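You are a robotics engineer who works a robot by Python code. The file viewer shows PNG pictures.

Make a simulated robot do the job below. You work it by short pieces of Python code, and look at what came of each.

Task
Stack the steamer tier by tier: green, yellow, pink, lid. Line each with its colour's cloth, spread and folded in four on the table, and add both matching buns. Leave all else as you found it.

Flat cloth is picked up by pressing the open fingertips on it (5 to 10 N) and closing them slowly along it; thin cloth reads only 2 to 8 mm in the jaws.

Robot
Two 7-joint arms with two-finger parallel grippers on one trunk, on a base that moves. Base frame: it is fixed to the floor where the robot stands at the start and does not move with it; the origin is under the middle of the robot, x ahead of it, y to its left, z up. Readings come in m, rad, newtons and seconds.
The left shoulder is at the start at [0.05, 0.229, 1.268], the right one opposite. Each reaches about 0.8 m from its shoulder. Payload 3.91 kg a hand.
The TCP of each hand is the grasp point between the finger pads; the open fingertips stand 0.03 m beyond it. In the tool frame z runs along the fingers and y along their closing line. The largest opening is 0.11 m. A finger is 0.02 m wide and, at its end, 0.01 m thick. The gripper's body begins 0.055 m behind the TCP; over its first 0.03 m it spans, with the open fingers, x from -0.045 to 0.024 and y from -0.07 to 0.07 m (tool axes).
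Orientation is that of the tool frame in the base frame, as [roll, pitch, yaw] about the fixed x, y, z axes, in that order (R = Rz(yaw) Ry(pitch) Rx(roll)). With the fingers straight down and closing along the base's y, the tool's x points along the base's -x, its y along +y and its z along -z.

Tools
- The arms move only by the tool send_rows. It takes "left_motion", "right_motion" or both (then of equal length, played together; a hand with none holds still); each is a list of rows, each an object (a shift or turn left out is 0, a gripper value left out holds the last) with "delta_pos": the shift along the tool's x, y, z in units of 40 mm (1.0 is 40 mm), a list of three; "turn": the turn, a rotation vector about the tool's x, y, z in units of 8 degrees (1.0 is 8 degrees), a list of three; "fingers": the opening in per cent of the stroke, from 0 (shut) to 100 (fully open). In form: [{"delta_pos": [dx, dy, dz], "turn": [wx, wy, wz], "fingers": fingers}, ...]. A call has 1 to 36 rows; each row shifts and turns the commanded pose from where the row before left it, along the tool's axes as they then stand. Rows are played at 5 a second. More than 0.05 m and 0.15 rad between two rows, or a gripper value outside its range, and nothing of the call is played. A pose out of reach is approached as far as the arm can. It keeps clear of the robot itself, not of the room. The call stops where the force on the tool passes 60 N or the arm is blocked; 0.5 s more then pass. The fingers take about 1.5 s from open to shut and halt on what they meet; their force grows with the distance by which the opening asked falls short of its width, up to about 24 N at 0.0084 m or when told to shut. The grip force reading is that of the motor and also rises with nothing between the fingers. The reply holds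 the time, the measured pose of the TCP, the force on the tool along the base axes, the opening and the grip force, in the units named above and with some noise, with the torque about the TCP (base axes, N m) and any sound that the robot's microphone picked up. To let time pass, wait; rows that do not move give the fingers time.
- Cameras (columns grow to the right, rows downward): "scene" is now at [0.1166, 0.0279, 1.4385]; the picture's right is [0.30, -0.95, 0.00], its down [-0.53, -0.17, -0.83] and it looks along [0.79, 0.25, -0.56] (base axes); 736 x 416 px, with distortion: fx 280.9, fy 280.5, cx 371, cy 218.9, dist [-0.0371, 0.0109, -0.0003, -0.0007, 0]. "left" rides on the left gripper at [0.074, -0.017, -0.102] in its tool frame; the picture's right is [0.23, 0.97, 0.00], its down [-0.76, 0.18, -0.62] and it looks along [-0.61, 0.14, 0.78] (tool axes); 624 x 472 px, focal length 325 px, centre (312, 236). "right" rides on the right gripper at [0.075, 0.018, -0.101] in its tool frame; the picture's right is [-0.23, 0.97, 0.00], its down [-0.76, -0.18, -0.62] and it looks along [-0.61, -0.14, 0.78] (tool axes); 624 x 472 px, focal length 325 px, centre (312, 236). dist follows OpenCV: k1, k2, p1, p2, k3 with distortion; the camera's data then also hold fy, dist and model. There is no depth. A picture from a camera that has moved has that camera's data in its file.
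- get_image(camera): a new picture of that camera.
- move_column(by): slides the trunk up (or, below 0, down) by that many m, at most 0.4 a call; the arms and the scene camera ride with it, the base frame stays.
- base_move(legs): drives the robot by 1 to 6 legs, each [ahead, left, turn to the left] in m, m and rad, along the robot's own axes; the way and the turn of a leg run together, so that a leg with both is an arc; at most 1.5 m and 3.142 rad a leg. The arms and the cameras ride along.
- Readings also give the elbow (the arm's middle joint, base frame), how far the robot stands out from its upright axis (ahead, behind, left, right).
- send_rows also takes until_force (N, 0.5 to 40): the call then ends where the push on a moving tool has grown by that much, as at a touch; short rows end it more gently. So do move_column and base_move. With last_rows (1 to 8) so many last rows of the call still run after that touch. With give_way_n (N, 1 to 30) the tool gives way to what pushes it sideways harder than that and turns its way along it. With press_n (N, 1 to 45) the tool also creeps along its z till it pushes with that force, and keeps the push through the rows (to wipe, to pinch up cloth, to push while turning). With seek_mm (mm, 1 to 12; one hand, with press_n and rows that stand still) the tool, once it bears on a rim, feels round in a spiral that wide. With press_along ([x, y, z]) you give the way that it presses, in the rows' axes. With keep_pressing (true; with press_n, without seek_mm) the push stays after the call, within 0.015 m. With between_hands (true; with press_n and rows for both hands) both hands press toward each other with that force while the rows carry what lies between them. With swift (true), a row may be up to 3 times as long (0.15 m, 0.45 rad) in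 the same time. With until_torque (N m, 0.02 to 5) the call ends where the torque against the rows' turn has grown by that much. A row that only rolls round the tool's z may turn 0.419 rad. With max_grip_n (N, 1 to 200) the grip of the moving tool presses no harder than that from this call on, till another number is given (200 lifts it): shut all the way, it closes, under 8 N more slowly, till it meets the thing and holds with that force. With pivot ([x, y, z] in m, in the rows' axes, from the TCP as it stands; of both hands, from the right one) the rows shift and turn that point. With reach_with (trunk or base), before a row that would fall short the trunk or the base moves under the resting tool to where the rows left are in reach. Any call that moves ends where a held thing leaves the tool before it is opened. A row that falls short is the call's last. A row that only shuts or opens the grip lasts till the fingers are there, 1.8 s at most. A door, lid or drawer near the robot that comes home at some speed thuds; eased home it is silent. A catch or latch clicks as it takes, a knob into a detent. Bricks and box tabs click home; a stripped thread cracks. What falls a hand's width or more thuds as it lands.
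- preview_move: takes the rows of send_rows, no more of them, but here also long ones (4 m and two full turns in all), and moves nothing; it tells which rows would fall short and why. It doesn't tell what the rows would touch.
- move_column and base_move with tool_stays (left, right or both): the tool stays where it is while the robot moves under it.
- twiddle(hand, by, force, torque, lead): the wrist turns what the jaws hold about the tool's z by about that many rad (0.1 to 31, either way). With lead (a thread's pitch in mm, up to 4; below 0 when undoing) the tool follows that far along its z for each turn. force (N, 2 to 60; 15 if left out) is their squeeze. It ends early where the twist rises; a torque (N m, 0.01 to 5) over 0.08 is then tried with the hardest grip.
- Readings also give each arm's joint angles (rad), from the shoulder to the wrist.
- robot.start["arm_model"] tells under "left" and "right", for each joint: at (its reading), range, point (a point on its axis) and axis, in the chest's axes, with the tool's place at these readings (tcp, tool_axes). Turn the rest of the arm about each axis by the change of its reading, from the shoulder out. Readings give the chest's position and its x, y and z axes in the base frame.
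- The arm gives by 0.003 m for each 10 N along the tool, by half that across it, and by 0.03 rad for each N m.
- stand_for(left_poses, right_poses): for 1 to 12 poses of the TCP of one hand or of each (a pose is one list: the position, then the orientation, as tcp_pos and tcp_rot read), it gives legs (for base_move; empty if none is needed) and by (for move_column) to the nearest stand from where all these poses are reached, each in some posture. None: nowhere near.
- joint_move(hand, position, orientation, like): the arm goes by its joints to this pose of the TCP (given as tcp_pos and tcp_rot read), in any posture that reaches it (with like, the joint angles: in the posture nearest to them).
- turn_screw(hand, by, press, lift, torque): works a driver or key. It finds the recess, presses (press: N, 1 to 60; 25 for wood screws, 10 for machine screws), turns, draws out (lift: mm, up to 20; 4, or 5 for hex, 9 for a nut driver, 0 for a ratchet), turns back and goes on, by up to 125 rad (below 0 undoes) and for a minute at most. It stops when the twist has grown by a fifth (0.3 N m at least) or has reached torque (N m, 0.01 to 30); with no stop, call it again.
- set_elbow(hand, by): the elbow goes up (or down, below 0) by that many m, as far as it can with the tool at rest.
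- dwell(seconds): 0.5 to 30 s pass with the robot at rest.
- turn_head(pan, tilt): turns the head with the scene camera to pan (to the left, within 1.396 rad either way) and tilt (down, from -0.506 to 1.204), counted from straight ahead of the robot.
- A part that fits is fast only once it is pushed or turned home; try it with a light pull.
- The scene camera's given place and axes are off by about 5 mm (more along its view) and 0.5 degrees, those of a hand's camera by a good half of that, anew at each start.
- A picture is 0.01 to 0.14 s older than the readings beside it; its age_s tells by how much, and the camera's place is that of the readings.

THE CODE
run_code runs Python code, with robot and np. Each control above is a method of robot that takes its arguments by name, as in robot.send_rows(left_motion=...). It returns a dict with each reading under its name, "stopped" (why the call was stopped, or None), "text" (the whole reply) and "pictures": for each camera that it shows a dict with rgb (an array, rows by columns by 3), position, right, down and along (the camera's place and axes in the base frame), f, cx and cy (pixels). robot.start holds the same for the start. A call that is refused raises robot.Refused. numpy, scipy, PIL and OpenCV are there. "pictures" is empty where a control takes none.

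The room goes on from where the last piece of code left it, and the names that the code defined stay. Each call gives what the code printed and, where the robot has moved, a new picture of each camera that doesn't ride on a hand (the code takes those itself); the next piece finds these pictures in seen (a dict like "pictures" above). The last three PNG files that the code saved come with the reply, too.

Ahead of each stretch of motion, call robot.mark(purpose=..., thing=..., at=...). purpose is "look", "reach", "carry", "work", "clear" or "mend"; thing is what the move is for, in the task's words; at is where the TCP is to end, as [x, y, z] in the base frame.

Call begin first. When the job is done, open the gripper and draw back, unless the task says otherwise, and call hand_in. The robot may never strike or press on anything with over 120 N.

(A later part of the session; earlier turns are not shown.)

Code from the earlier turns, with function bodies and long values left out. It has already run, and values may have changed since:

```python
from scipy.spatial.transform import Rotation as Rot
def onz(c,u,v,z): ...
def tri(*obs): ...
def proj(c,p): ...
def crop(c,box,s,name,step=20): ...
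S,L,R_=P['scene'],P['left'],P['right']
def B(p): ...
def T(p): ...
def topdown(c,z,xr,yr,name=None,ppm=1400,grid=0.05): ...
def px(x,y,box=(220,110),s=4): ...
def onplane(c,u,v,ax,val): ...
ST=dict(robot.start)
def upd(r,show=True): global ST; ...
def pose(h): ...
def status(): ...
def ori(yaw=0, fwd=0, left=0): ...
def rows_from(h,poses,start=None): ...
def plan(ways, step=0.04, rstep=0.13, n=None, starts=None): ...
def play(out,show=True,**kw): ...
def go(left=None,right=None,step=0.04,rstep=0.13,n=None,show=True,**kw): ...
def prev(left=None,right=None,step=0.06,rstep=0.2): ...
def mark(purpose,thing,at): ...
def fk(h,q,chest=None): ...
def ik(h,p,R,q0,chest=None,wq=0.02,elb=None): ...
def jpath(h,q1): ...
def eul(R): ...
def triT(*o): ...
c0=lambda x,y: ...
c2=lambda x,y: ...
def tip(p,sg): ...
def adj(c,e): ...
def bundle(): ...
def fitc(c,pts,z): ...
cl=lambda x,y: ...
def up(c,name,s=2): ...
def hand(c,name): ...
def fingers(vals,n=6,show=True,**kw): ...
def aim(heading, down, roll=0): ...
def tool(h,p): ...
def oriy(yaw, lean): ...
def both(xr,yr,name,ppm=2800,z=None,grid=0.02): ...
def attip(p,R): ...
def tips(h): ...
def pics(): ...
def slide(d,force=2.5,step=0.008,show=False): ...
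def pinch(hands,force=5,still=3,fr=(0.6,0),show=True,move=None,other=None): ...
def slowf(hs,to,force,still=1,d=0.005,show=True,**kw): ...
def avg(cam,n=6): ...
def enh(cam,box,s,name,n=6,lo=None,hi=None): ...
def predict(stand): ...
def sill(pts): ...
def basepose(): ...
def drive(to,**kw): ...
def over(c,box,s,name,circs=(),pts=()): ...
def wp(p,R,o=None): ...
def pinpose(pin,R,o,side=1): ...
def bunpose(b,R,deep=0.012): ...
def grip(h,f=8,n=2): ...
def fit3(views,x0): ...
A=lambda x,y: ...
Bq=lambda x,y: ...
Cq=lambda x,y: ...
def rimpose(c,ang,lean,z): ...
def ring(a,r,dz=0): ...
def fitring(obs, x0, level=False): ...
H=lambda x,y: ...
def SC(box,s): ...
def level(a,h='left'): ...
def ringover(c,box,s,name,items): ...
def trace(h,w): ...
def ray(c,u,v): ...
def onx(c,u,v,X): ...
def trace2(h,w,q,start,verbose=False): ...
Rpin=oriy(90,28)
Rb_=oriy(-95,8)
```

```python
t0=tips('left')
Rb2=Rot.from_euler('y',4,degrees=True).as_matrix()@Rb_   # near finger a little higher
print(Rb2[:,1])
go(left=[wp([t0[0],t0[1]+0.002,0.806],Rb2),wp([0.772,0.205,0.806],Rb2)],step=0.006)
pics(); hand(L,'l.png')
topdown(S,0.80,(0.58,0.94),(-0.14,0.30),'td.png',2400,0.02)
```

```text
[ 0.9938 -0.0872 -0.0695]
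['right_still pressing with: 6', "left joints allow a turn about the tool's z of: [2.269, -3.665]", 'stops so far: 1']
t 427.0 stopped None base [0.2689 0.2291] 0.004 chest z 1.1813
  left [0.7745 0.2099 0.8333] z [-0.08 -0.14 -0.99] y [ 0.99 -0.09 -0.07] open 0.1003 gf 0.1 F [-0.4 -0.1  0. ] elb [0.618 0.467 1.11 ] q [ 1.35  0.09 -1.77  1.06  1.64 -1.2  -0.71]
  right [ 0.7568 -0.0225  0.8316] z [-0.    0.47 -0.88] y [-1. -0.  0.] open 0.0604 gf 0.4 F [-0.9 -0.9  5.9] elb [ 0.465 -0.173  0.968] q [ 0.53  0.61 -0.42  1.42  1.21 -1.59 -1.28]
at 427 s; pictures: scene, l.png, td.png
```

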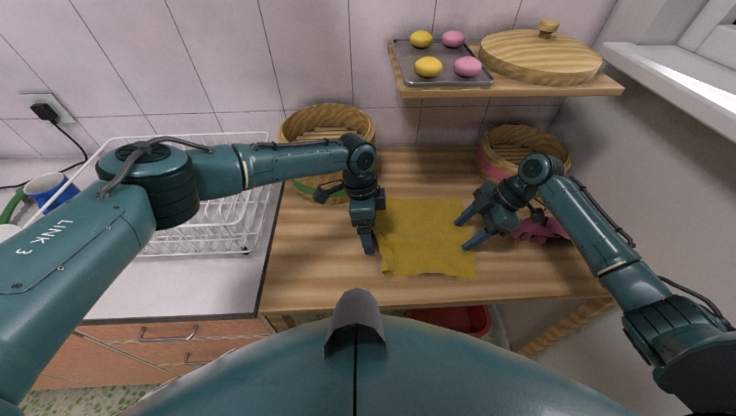

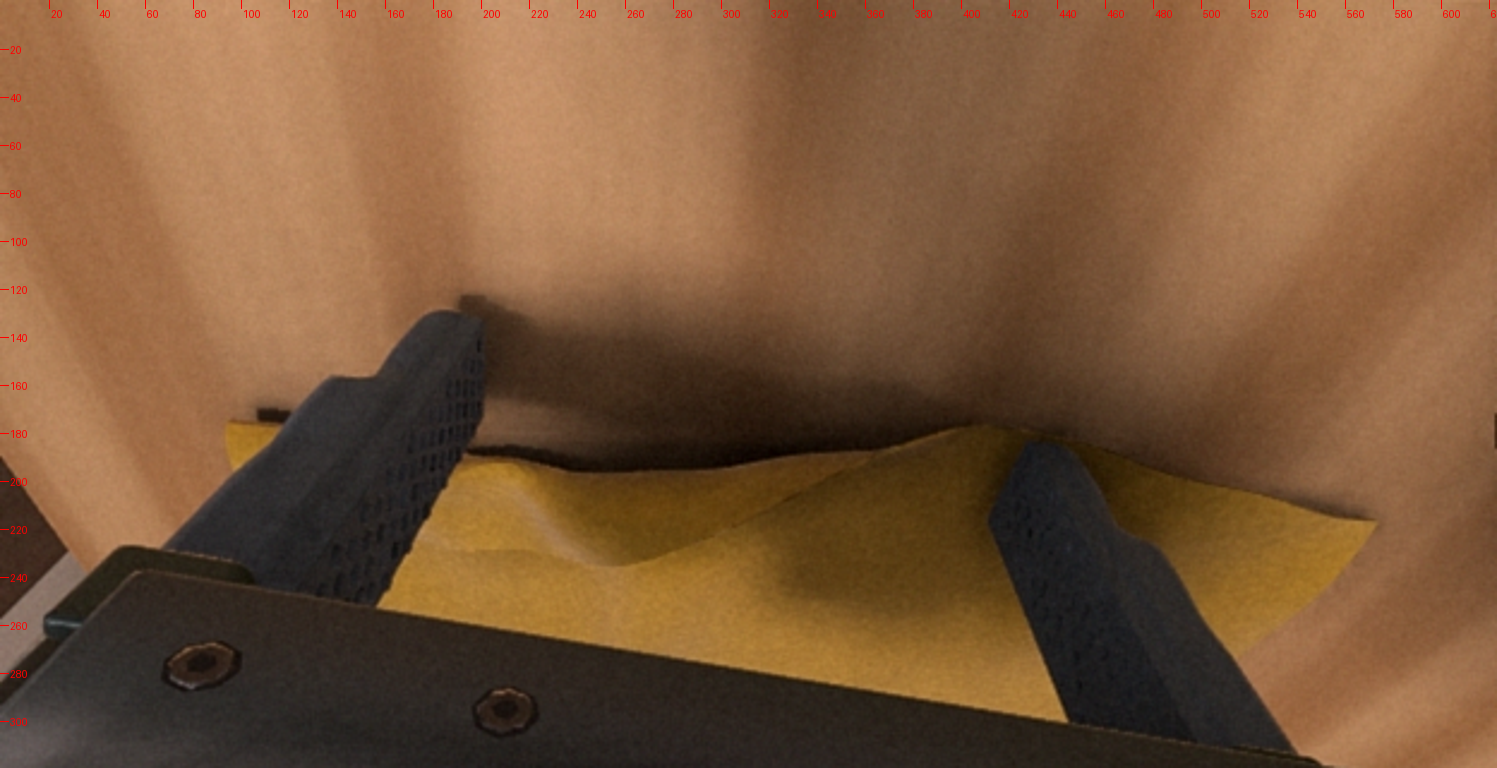

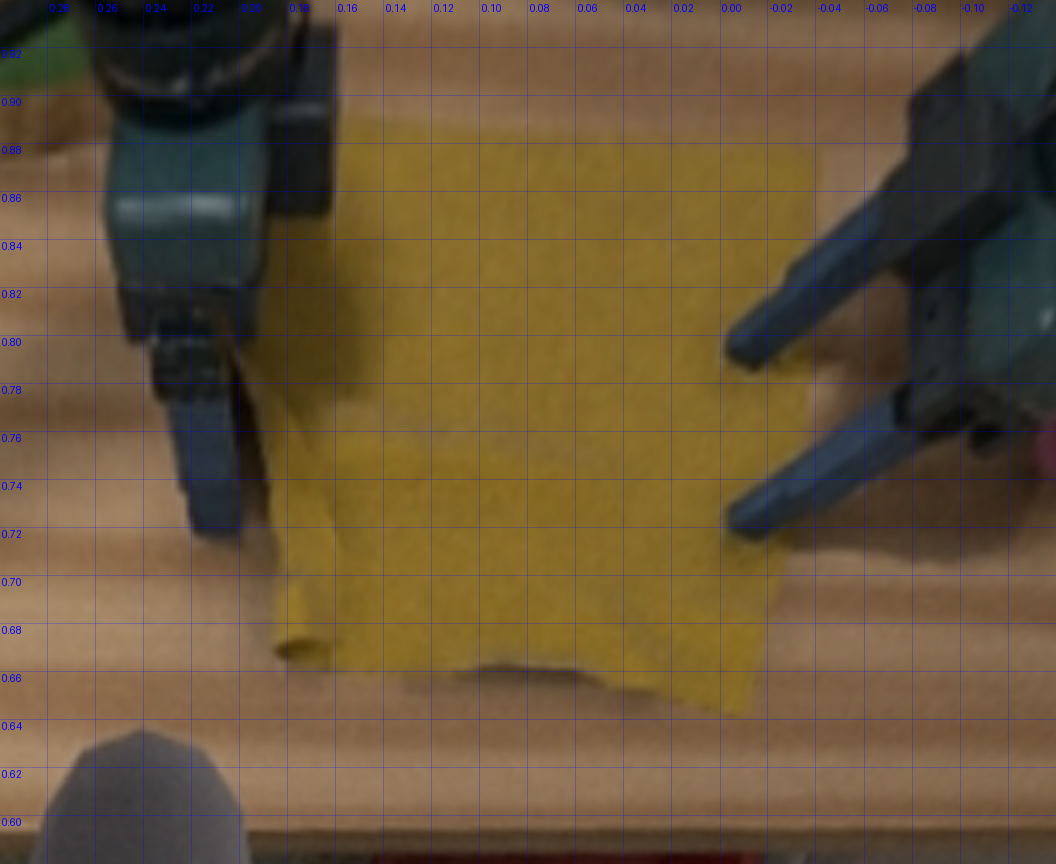

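```python
p,R=pose('left');ff=tips('left')+R[:,1]*0.055;print(ff)
Rz_=Rot.from_euler('y',4,degrees=True).as_matrix()@oriy(-112,8)
def farf(f,R,o): return wp(np.array(f)-R[:,1]*(o/2+0.005),R,o)
wl=[farf([0.77,0.196,0.8025],Rz_,0.10),farf([0.71,0.196,0.8025],Rz_,0.10),farf([0.683,0.20,0.8025],Rz_,0.10)]
trace('left',wl)
go(left=wl,step=0.012)
pics(); hand(L,'l.png')
topdown(S,0.80,(0.58,0.94),(-0.14,0.30),'td.png',2400,0.02)
```

```text
[0.8268 0.2006 0.8001]
left sill 0.571 err 0.0 0.0 end q [ 1.37  0.3  -1.85  1.71  1.48 -1.15 -0.53] elbow [0.61  0.53  1.117] wrist [0.659 0.249 1.023]
['right_still pressing with: 6', "left joints allow a turn about the tool's z of: [2.443, -3.491]", 'stops so far: 1']
t 430.0 stopped None base [0.2689 0.2291] 0.004 chest z 1.181
  left [0.6359 0.2251 0.8356] z [-0.12 -0.12 -0.98] y [ 0.92 -0.38 -0.07] open 0.1003 gf 0.1 F [-0.4 -0.1 -0.2] elb [0.611 0.529 1.119] q [ 1.38  0.29 -1.86  1.7   1.48 -1.15 -0.53]
  right [ 0.7576 -0.0225  0.8317] z [-0.    0.47 -0.88] y [-1. -0.  0.] open 0.0594 gf 0.0 F [ 0.6 -0.6  7.1] elb [ 0.466 -0.172  0.968] q [ 0.54  0.61 -0.42  1.41  1.21 -1.59 -1.28]
at 430 s; pictures: scene, l.png, td.png
```

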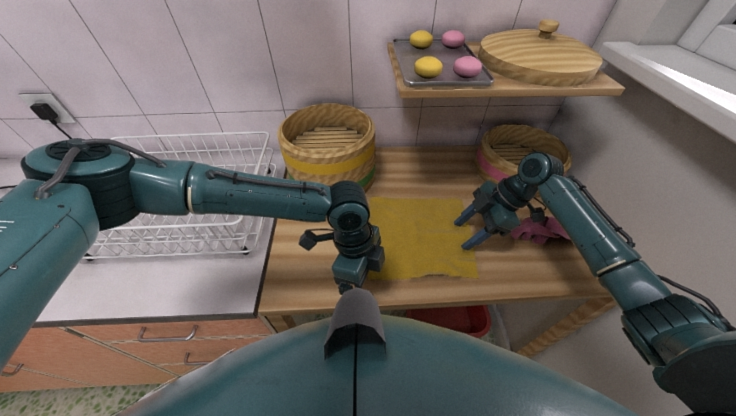

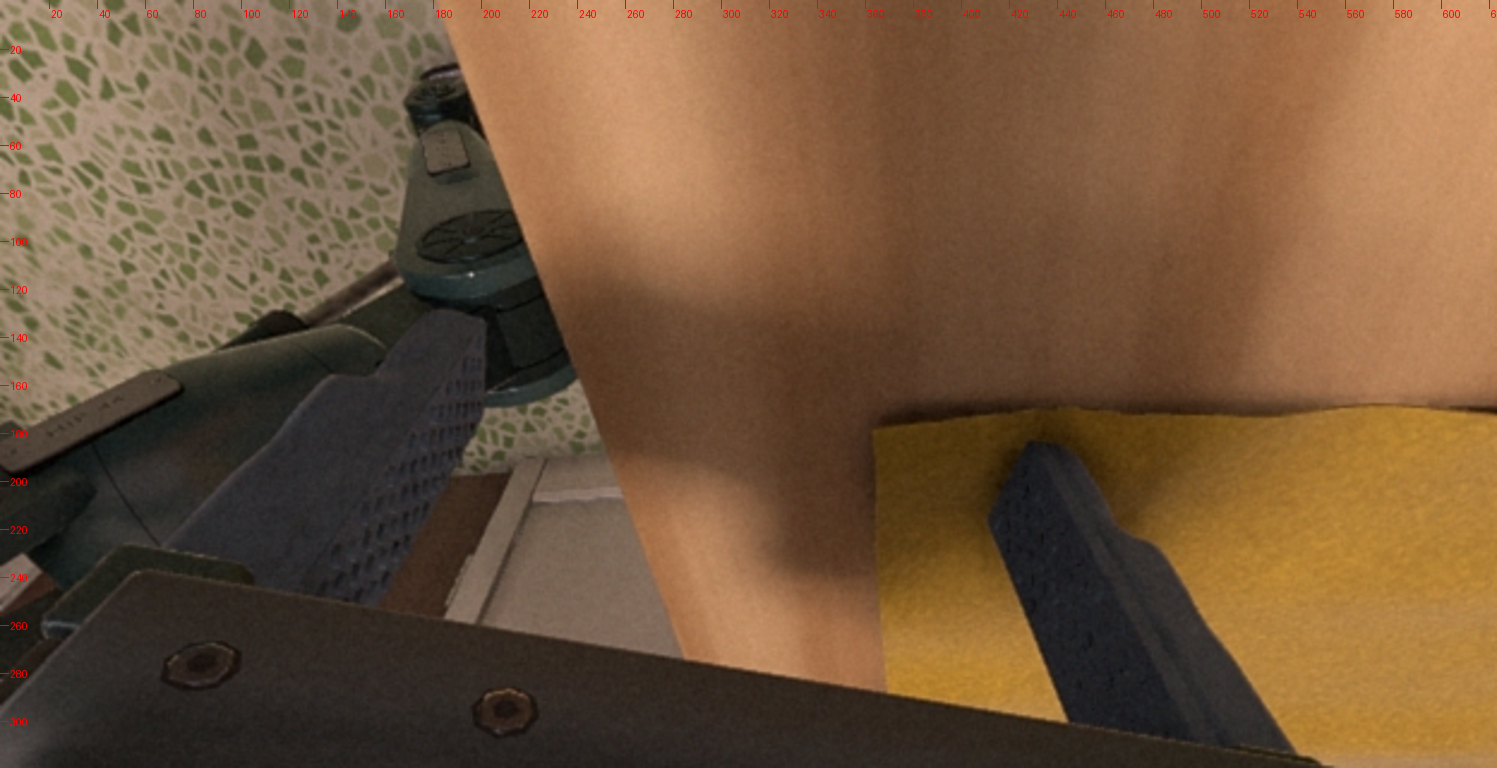

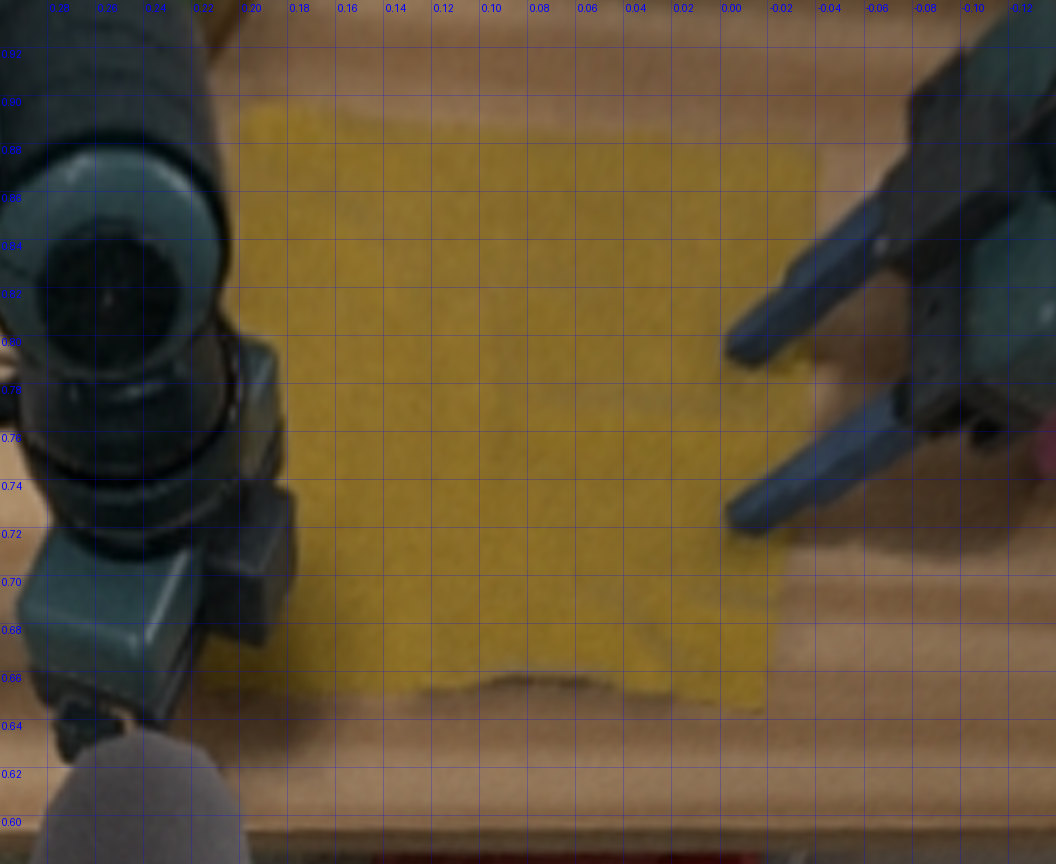

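```python
Rl_=oriy(-93,20);Rr_=oriy(87,28)
mark('reach','yellow cloth',attip([0.772,0.195,0.803],Rl_))
t0=tips('left')
go(left=[wp(t0+[0.005,0,0.03],Rz_,0.08),wp([0.72,0.235,0.875],oriy(-100,15),0.04),wp([0.768,0.235,0.875],Rl_,0.036)],
   right=[wp([0.757,-0.014,0.825],Rpin,0.06),wp([0.758,-0.03,0.85],Rr_,0.04),wp([0.759,-0.04,0.865],Rr_,0.036)],step=0.025)
pics(); hand(L,'l.png'); hand(R_,'r.png')
topdown(S,0.80,(0.58,0.94),(-0.14,0.30),'td.png',2400,0.02)
```

```text
["left joints allow a turn about the tool's z of: [2.269, -3.665]", "right joints allow a turn about the tool's z of: [4.363, -1.745]", 'stops so far: 1']
t 432.1 stopped None base [0.2689 0.2291] 0.004 chest z 1.1812
  left [0.7691 0.245  0.9038] z [-0.02 -0.34 -0.94] y [ 1.   -0.05 -0.  ] open 0.0357 gf 0.0 F [-0.6 -0.6 -0.3] elb [0.608 0.555 1.138] q [ 1.43  0.38 -1.68  1.41  1.68 -1.1  -0.64]
  right [ 0.7568 -0.0539  0.8881] z [ 0.03  0.47 -0.88] y [-1.    0.05 -0.  ] open 0.0364 gf 0.0 F [-0.4 -0.2 -0.3] elb [ 0.463 -0.195  0.987] q [ 0.56  0.7  -0.35  1.5   1.27 -1.68 -1.2 ]
at 432 s; pictures: scene, l.png, r.png, td.png
```

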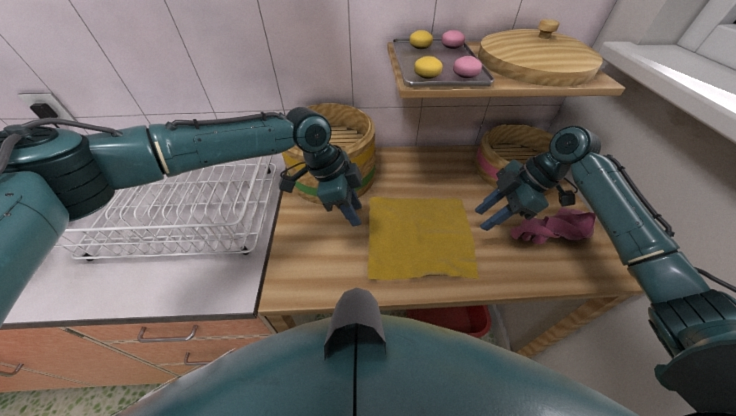

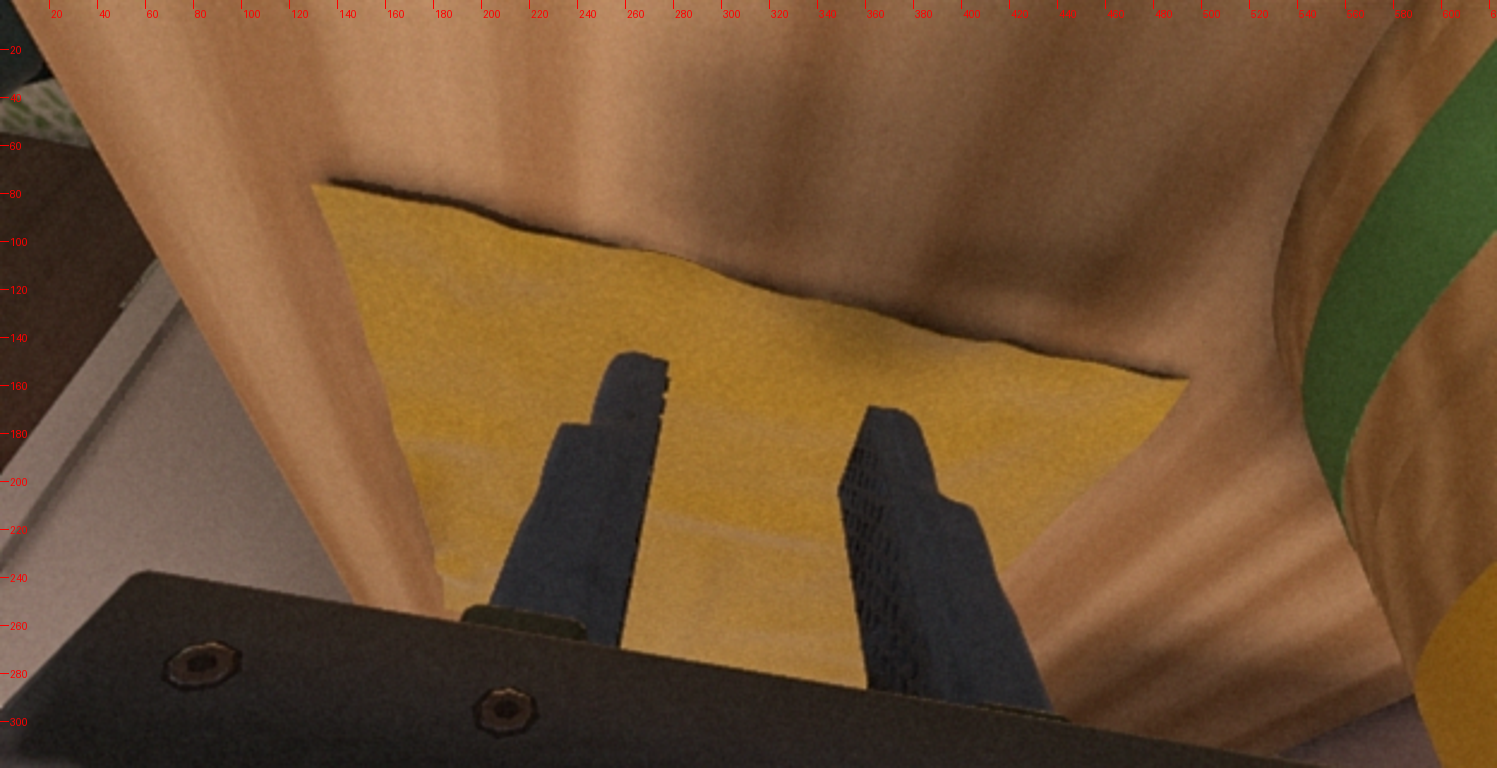

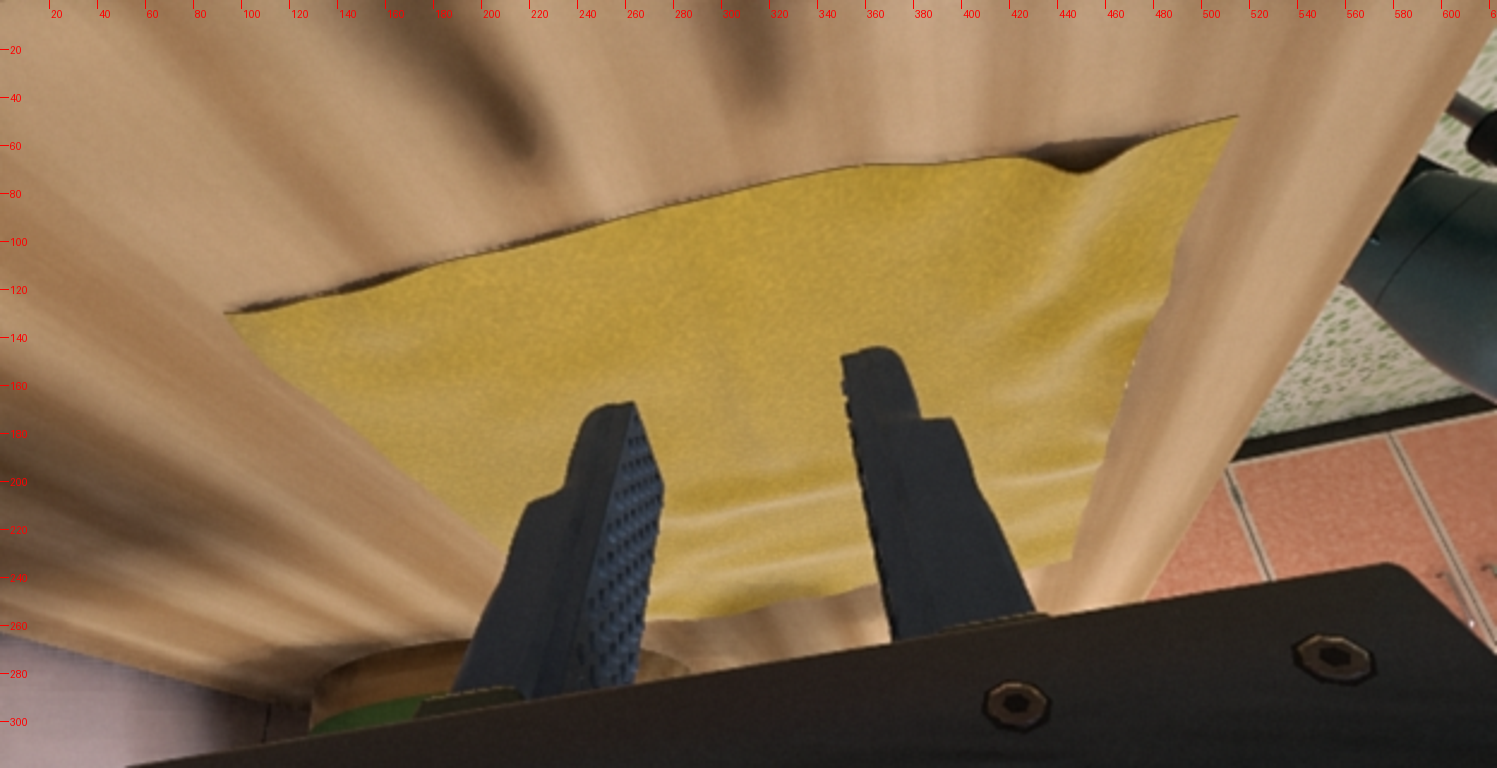

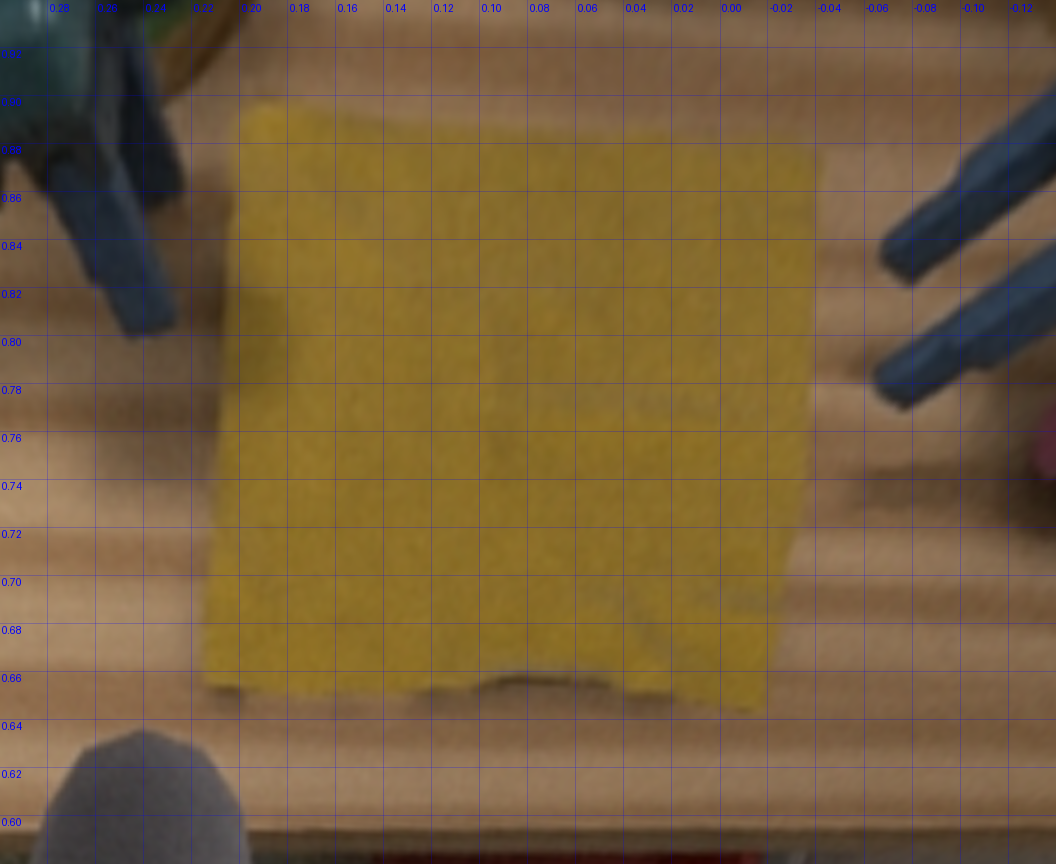

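```python
NL=T(onz(L,129,76,0.802));FL=T(onz(L,495,157,0.801));FR=T(onz(R_,92,130,0.80));NR=T(onz(R_,515,48,0.80))
print(NL,FL,FR,NR,[np.linalg.norm(a-b).round(3) for a,b in((NL,FL),(FL,FR),(FR,NR),(NR,NL))])
ml=(NL+FL)/2;mr=(NR+FR)/2;e=(ml-mr)/np.linalg.norm(ml-mr);ya=np.degrees(np.arctan2(-e[0],e[1]));print(ml,mr,ya)
Rl_=oriy(-90+ya,20);Rr_=oriy(90+ya,26)
tl=ml-0.014*e;tr=mr+0.014*e;tl[2]=0.806;tr[2]=0.807
print(tl,tr)
mark('reach','yellow cloth',attip(tl,Rl_))
go(left=[wp(tl+[0,0.008,0.025],Rl_,0.036),wp(tl,Rl_,0.036)],right=[wp(tr+[0,-0.006,0.025],Rr_,0.036),wp(tr,Rr_,0.036)],step=0.018)
pics(); hand(L,'l.png'); hand(R_,'r.png')
```

```text
[0.6525 0.2148 0.802 ] [0.8958 0.2071 0.801 ] [ 0.8773 -0.0516  0.8   ] [ 0.6456 -0.0263  0.8   ] [np.float64(0.243), np.float64(0.259), np.float64(0.233), np.float64(0.241)]
[0.7742 0.2109 0.8015] [ 0.7614 -0.0389  0.8   ] -2.9222856434228217
[0.7735 0.197  0.806 ] [ 0.7621 -0.025   0.807 ]
["left joints allow a turn about the tool's z of: [2.269, -3.665]", "right joints allow a turn about the tool's z of: [4.538, -1.745]", 'stops so far: 1']
t 433.7 stopped None base [0.2689 0.2291] 0.004 chest z 1.1812
  left [0.7735 0.2072 0.8332] z [-0.01 -0.34 -0.94] y [ 1.   -0.05  0.  ] open 0.0357 gf 0.1 F [-0.7 -0.3 -0.1] elb [0.611 0.508 1.097] q [ 1.3   0.23 -1.71  1.21  1.61 -1.02 -0.68]
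  right [ 0.7617 -0.0387  0.8331] z [ 0.02  0.43 -0.9 ] y [-1.    0.05 -0.  ] open 0.0364 gf 0.2 F [-0.7 -0.4 -0.4] elb [ 0.464 -0.179  0.973] q [ 0.54  0.64 -0.42  1.42  1.18 -1.58 -1.24]
at 434 s; pictures: scene, l.png, r.png
```

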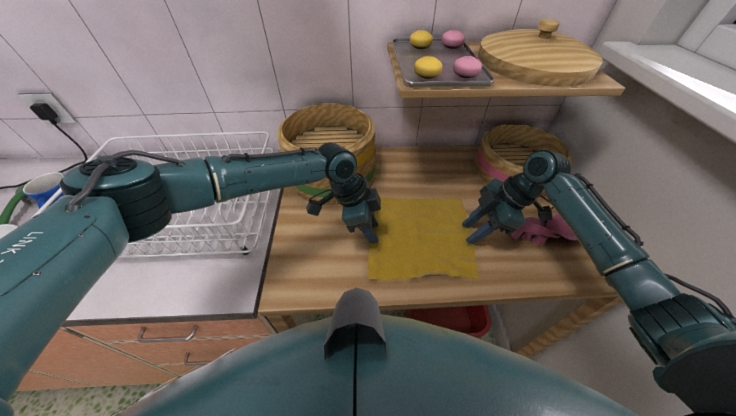

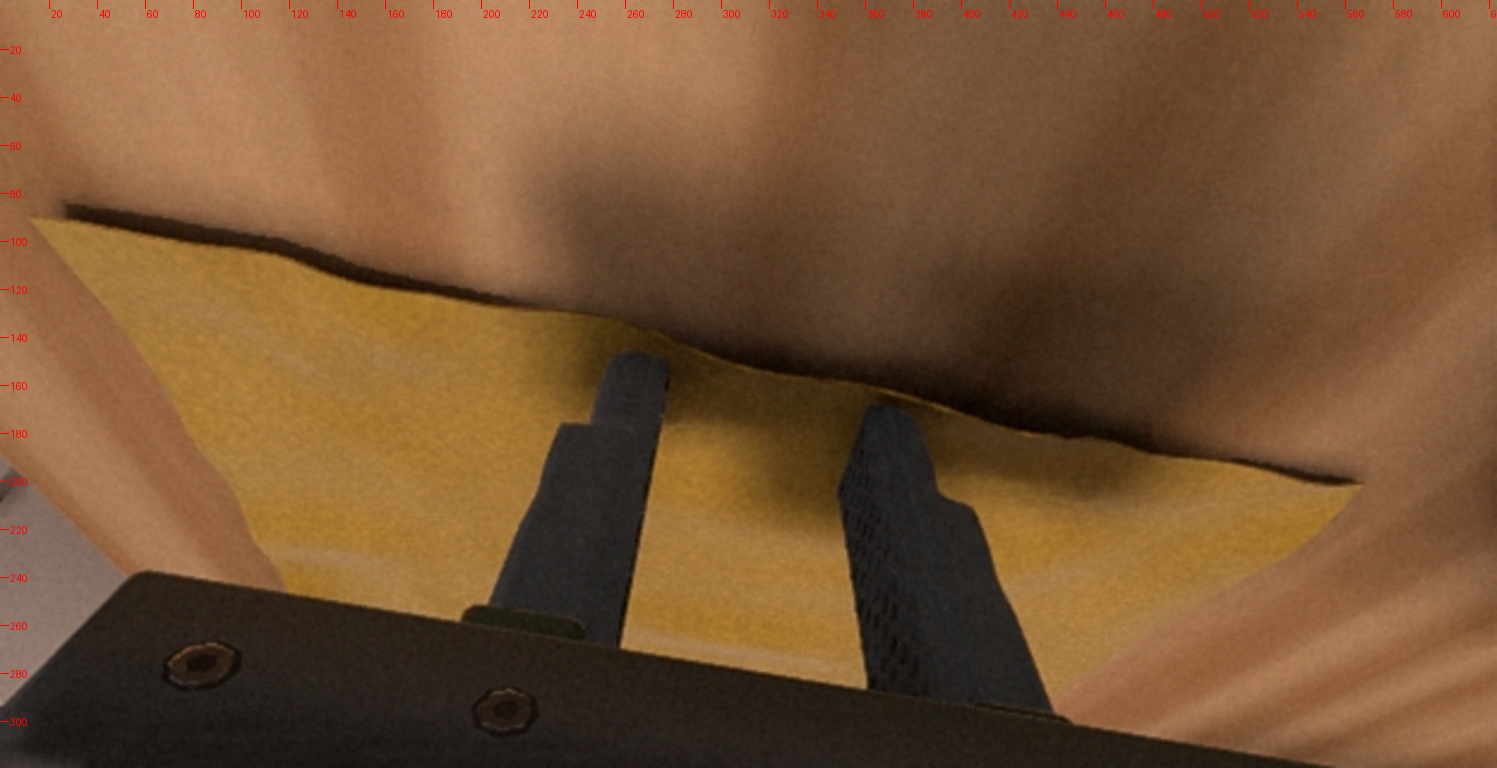

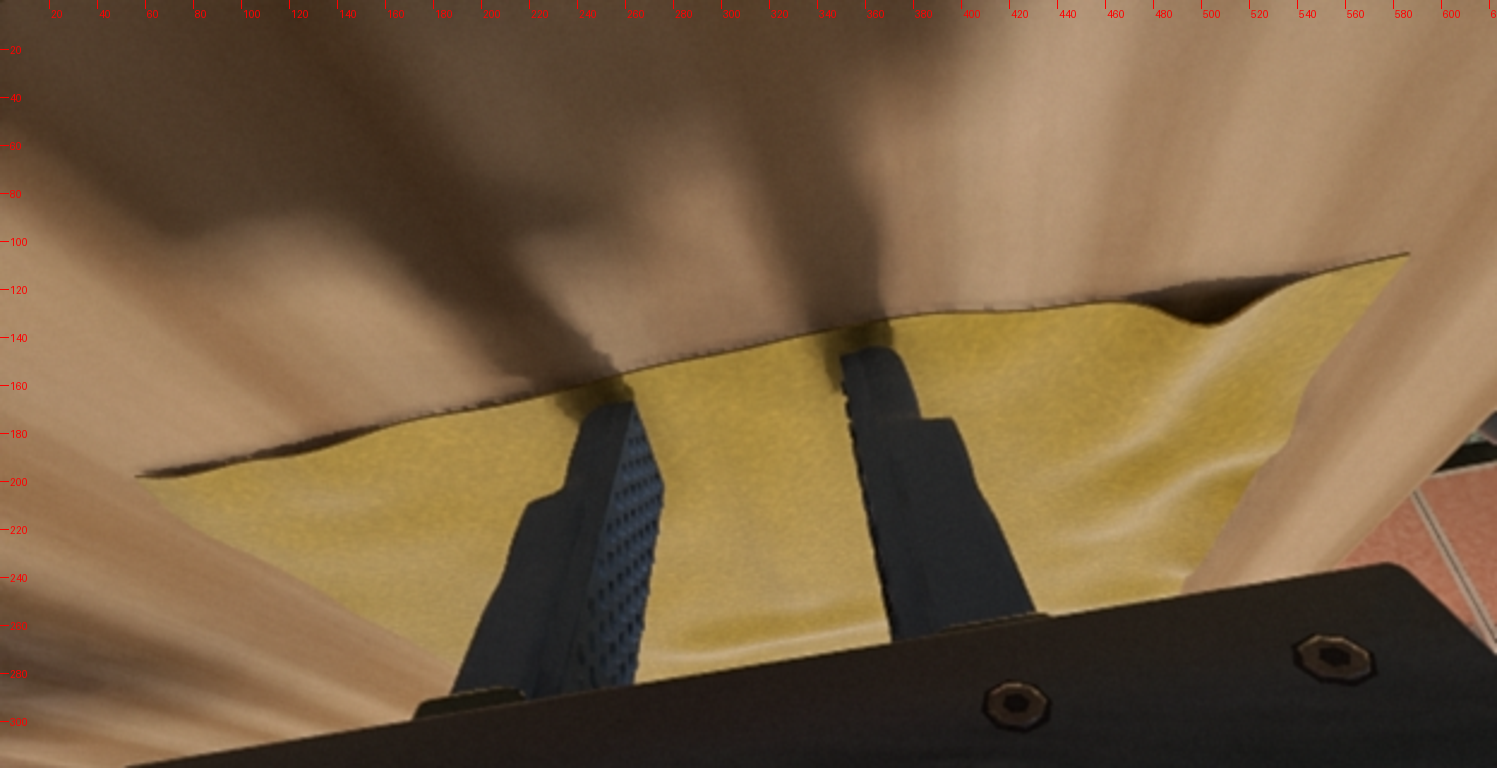

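```python
a_=T(onz(L,12,90,0.803));b_=T(onz(L,568,201,0.801));fm=(T(onz(L,277,150,0.8025))+T(onz(L,361,168,0.8025)))/2
print('L',a_,b_,(a_+b_)/2,fm,tips('left'))
dl=((a_+b_)/2-fm)[0]
a_=T(onz(R_,56,198,0.80));b_=T(onz(R_,587,105,0.80));fm=(T(onz(R_,264,167,0.8025))+T(onz(R_,350,147,0.8025)))/2
print('R',a_,b_,(a_+b_)/2,fm,tips('right'))
dr=((a_+b_)/2-fm)[0]-0.001
print(dl,dr)
tl=tips('left')+[np.clip(dl,-.004,.004),-0.005,-0.0015];tr=tips('right')+[np.clip(dr,-.004,.004),0.004,-0.001]
mark('work','yellow cloth',attip(tl,Rl_))
go(left=[wp(tl,Rl_)],right=[wp(tr,Rr_)],show=False)
slowf(['left','right'],0.0,6,still=4,d=0.006)
pics(); hand(L,'l.png'); hand(R_,'r.png')
```

```text
L [0.6521 0.2161 0.803 ] [0.8956 0.2082 0.801 ] [0.7738 0.2122 0.802 ] [0.7731 0.2082 0.8025] [0.7731 0.1971 0.805 ]
R [ 0.8755 -0.0522  0.8   ] [ 0.646  -0.0271  0.8   ] [ 0.7607 -0.0396  0.8   ] [ 0.7588 -0.0405  0.8025] [ 0.7624 -0.0257  0.8061]
0.0007773782540415608 0.0008984204347066713
["left joints allow a turn about the tool's z of: [2.269, -3.665]", "right joints allow a turn about the tool's z of: [4.712, -1.745]", 'stops so far: 1']
t 442.9 stopped None base [0.2689 0.2291] 0.004 chest z 1.1815
  left [0.7743 0.2003 0.8305] z [-0.01 -0.35 -0.94] y [ 1.   -0.06  0.01] open 0.0047 gf 2.9 F [-0.8 -0.5  6.3] elb [0.61  0.501 1.092] q [ 1.29  0.21 -1.7   1.18  1.61 -1.01 -0.71]
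  right [ 0.7628 -0.0323  0.8318] z [ 0.03  0.44 -0.9 ] y [-1.    0.05 -0.  ] open 0.0019 gf 24.7 F [ 0.6 -0.5  6.4] elb [ 0.466 -0.175  0.971] q [ 0.54  0.62 -0.42  1.41  1.18 -1.58 -1.24]
['stops so far: 1']
at 443 s; pictures: scene, l.png, r.png
```

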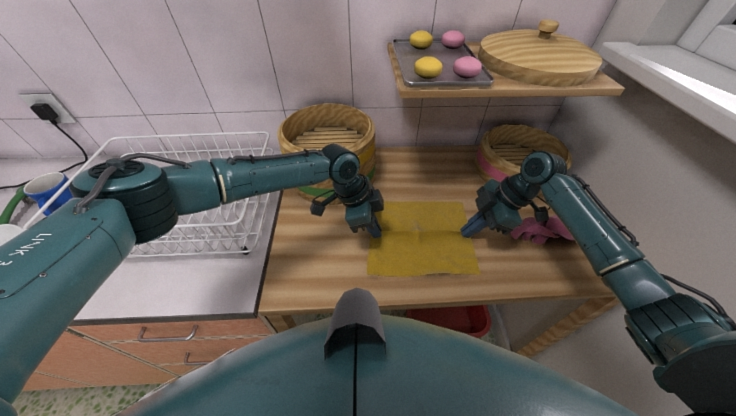

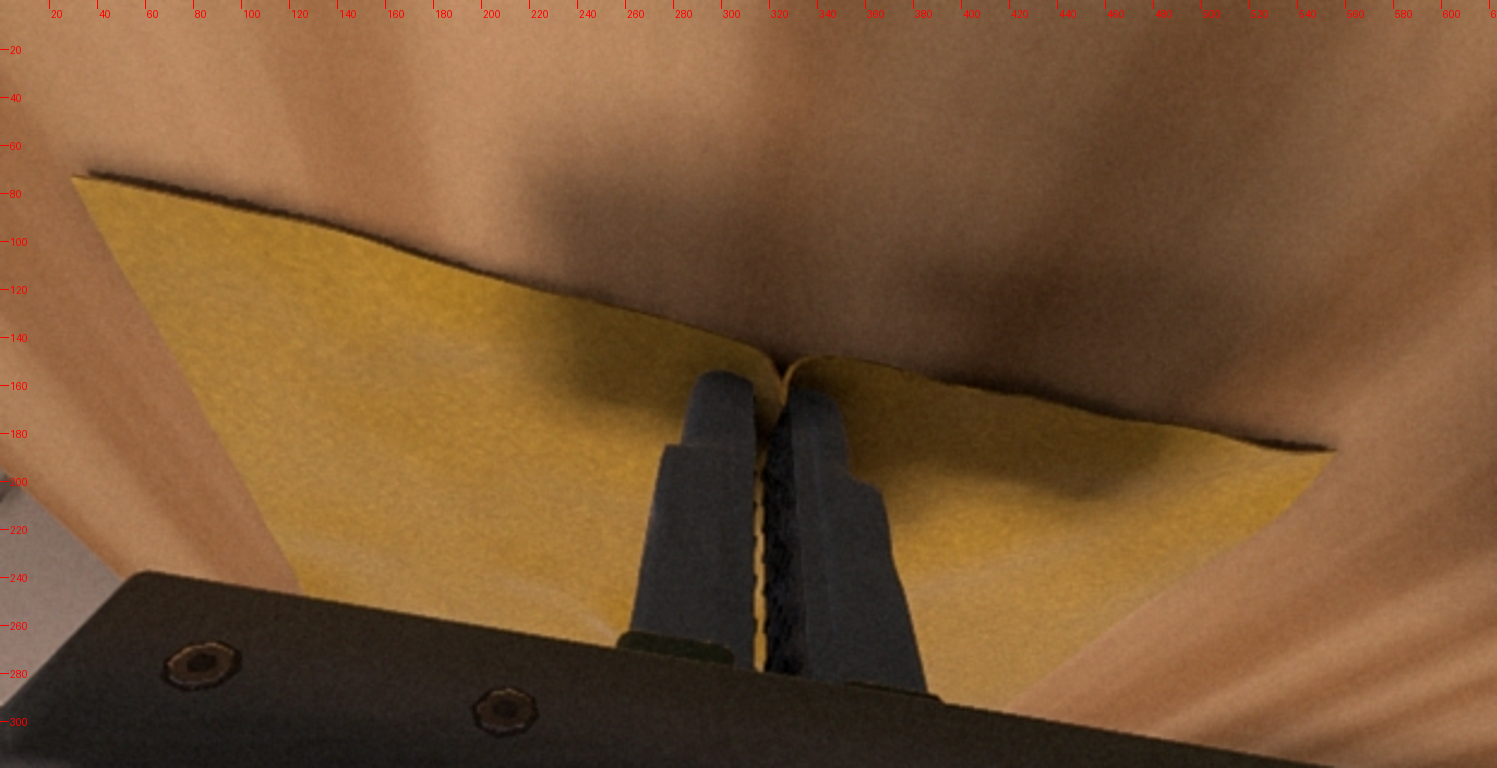

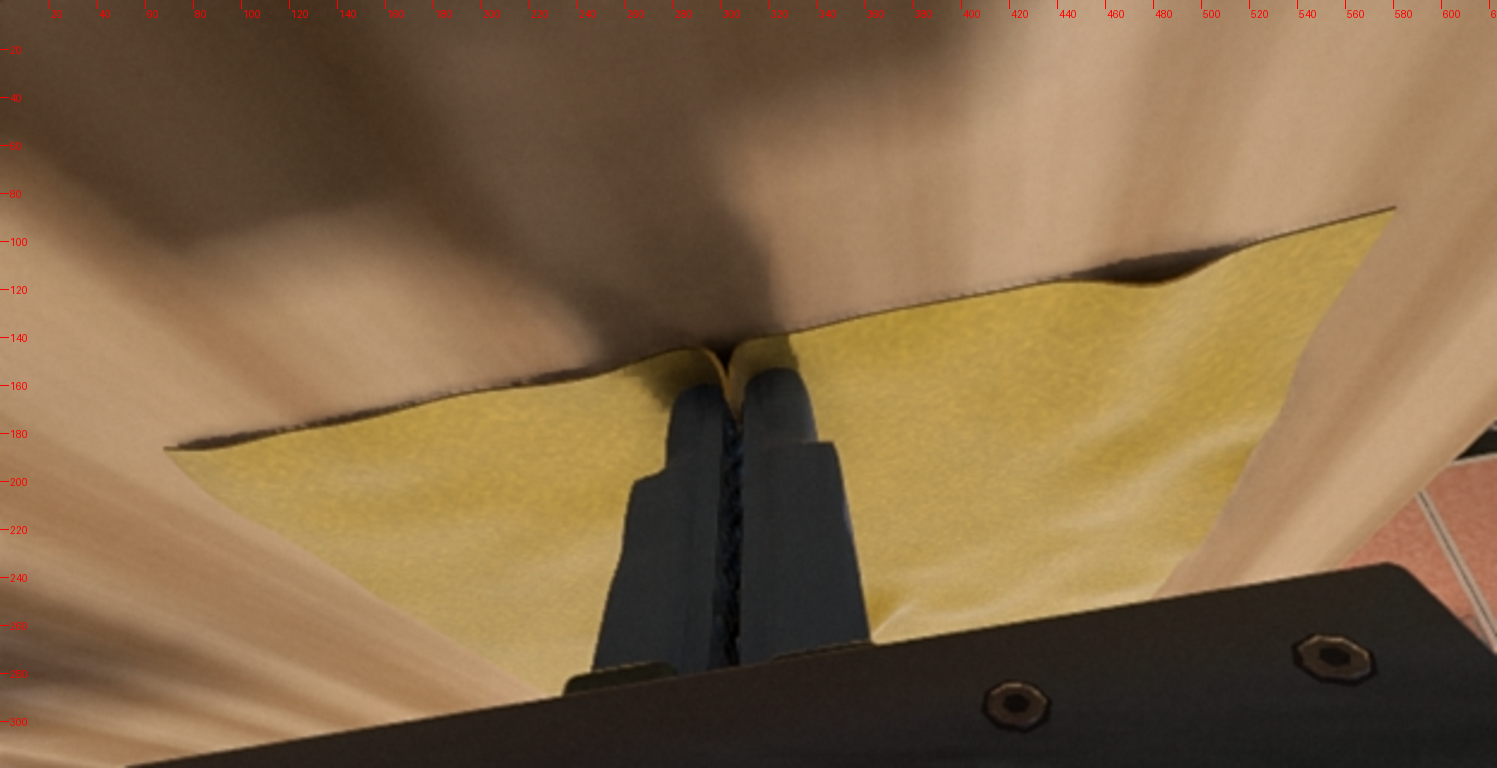

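```python
upd(robot.send_rows(left_motion=[{'fingers':0}]))
tl=tips('left');tr=tips('right')
if ST['left_opening']>0.001 and ST['left_opening']<0.004:
    Rl2=ori(-90,12,-20);Rr2=ori(90,12,26)
    wl=[wp(tl+[0.003,0.001,0.05],Rl_),wp([0.80,0.196,0.925],Rl2)];wr=[wp(tr+[0.005,-0.001,0.05],Rr_),wp([0.80,-0.02,0.926],Rr2)]
    print(np.linalg.norm(tl-tr));trace('right',wr)
    go(left=wl,right=wr,step=0.018)
    pics(); hand(L,'l.png'); hand(R_,'r.png')
    u,v=proj(S,B([0.79,0.09,0.86]))[0]
    enh('scene',(int(u)-100,int(v)-60,int(u)+100,int(v)+60),5,'s2.png')
```

```text
t 443.2 stopped None base [0.2689 0.2291] 0.004 chest z 1.1815
  left [0.7743 0.2003 0.8305] z [-0.01 -0.35 -0.94] y [ 1.   -0.06  0.01] open 0.0047 gf 2.8 F [-0.8 -0.5  6.3] elb [0.61  0.501 1.092] q [ 1.29  0.21 -1.7   1.18  1.61 -1.01 -0.71]
  right [ 0.7628 -0.0323  0.8318] z [ 0.03  0.44 -0.9 ] y [-1.    0.05 -0.  ] open 0.0019 gf 24.4 F [ 0.6 -0.6  6.3] elb [ 0.466 -0.175  0.971] q [ 0.54  0.62 -0.42  1.41  1.18 -1.58 -1.24]
at 443 s; pictures: scene
```

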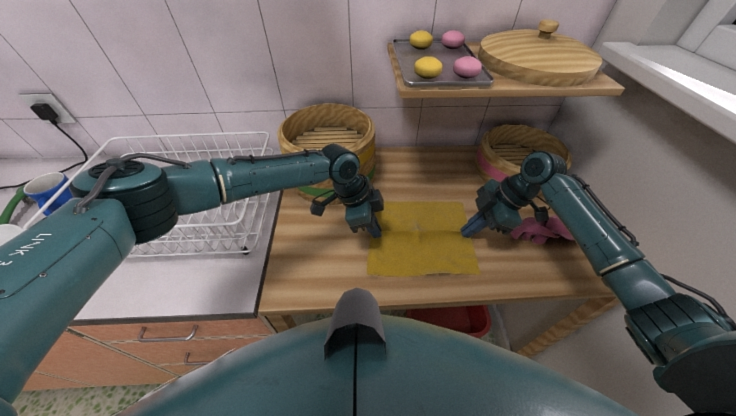

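```python
r=upd(robot.send_rows(left_motion=[{'fingers':0},{'delta_pos':[0,0,-0.04],'fingers':0},{'fingers':0},{'fingers':0}],max_grip_n=200))
print(r['text'][-600:])
```

```text
t 444.1 stopped None base [0.2689 0.2291] 0.004 chest z 1.1814
  left [0.7743 0.2004 0.8305] z [-0.01 -0.35 -0.94] y [ 1.   -0.06  0.01] open 0.0045 gf 2.7 F [-0.7 -0.7  4.3] elb [0.61  0.501 1.092] q [ 1.29  0.21 -1.7   1.18  1.61 -1.01 -0.7 ]
  right [ 0.7629 -0.0323  0.8318] z [ 0.03  0.44 -0.9 ] y [-1.    0.05 -0.  ] open 0.0019 gf 24.0 F [ 0.5 -0.6  6.5] elb [ 0.466 -0.175  0.971] q [ 0.54  0.62 -0.42  1.41  1.18 -1.58 -1.24]
]
right_mean force: [0.63, -0.55, 6.58]
right_moment: [0.07, -0.02, -0.05]
right_opening: 0.0019
right_gripper_force: 24.0
right_joint angles: [0.539, 0.625, -0.422, 1.412, 1.182, -1.576, -1.243]
right_elbow: [0.4929, -0.0671, 0.971]
left joints allow a turn about the tool's z of: [2.269, -3.665]
trunk travel left (down, up): [-0.401, 0.102]
robot x, y, heading: [0.211, 0.2833, 0.229]
stands out: [0.57, 0.3, 0.34, 0.47]
chest position: [0.2086, 0.2812, 1.1814]
chest axes: [[0.9739, 0.2268, 0.0009], [-0.2268, 0.9739, -0.0002], [-0.0009, 0.0, 1.0]]
head pan, tilt: [-0.051, 0.852]
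stops so far: 1
at 444 s; pictures: scene
```

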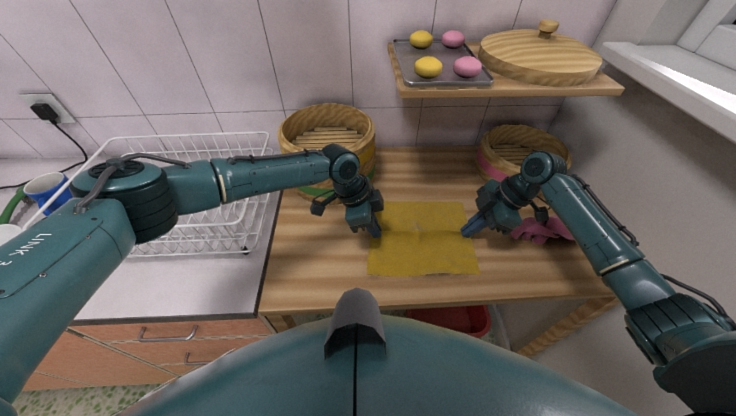

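```python
r=upd(robot.send_rows(left_motion=[{'fingers':9},{'fingers':0}],press_n=6))
pics(); hand(L,'l.png')
```

```text
t 449.7 stopped None base [0.2689 0.2291] 0.004 chest z 1.1815
  left [0.7746 0.2003 0.8304] z [-0.02 -0.35 -0.94] y [ 1.   -0.06  0.  ] open 0.0021 gf 10.5 F [-1.9  0.   6.3] elb [0.61  0.501 1.092] q [ 1.28  0.2  -1.7   1.18  1.61 -1.02 -0.71]
  right [ 0.7628 -0.0323  0.8318] z [ 0.03  0.44 -0.9 ] y [-1.    0.05 -0.  ] open 0.0019 gf 23.7 F [ 0.8 -0.7  6.2] elb [ 0.466 -0.175  0.971] q [ 0.54  0.62 -0.42  1.41  1.18 -1.58 -1.24]
at 450 s; pictures: scene, l.png
```

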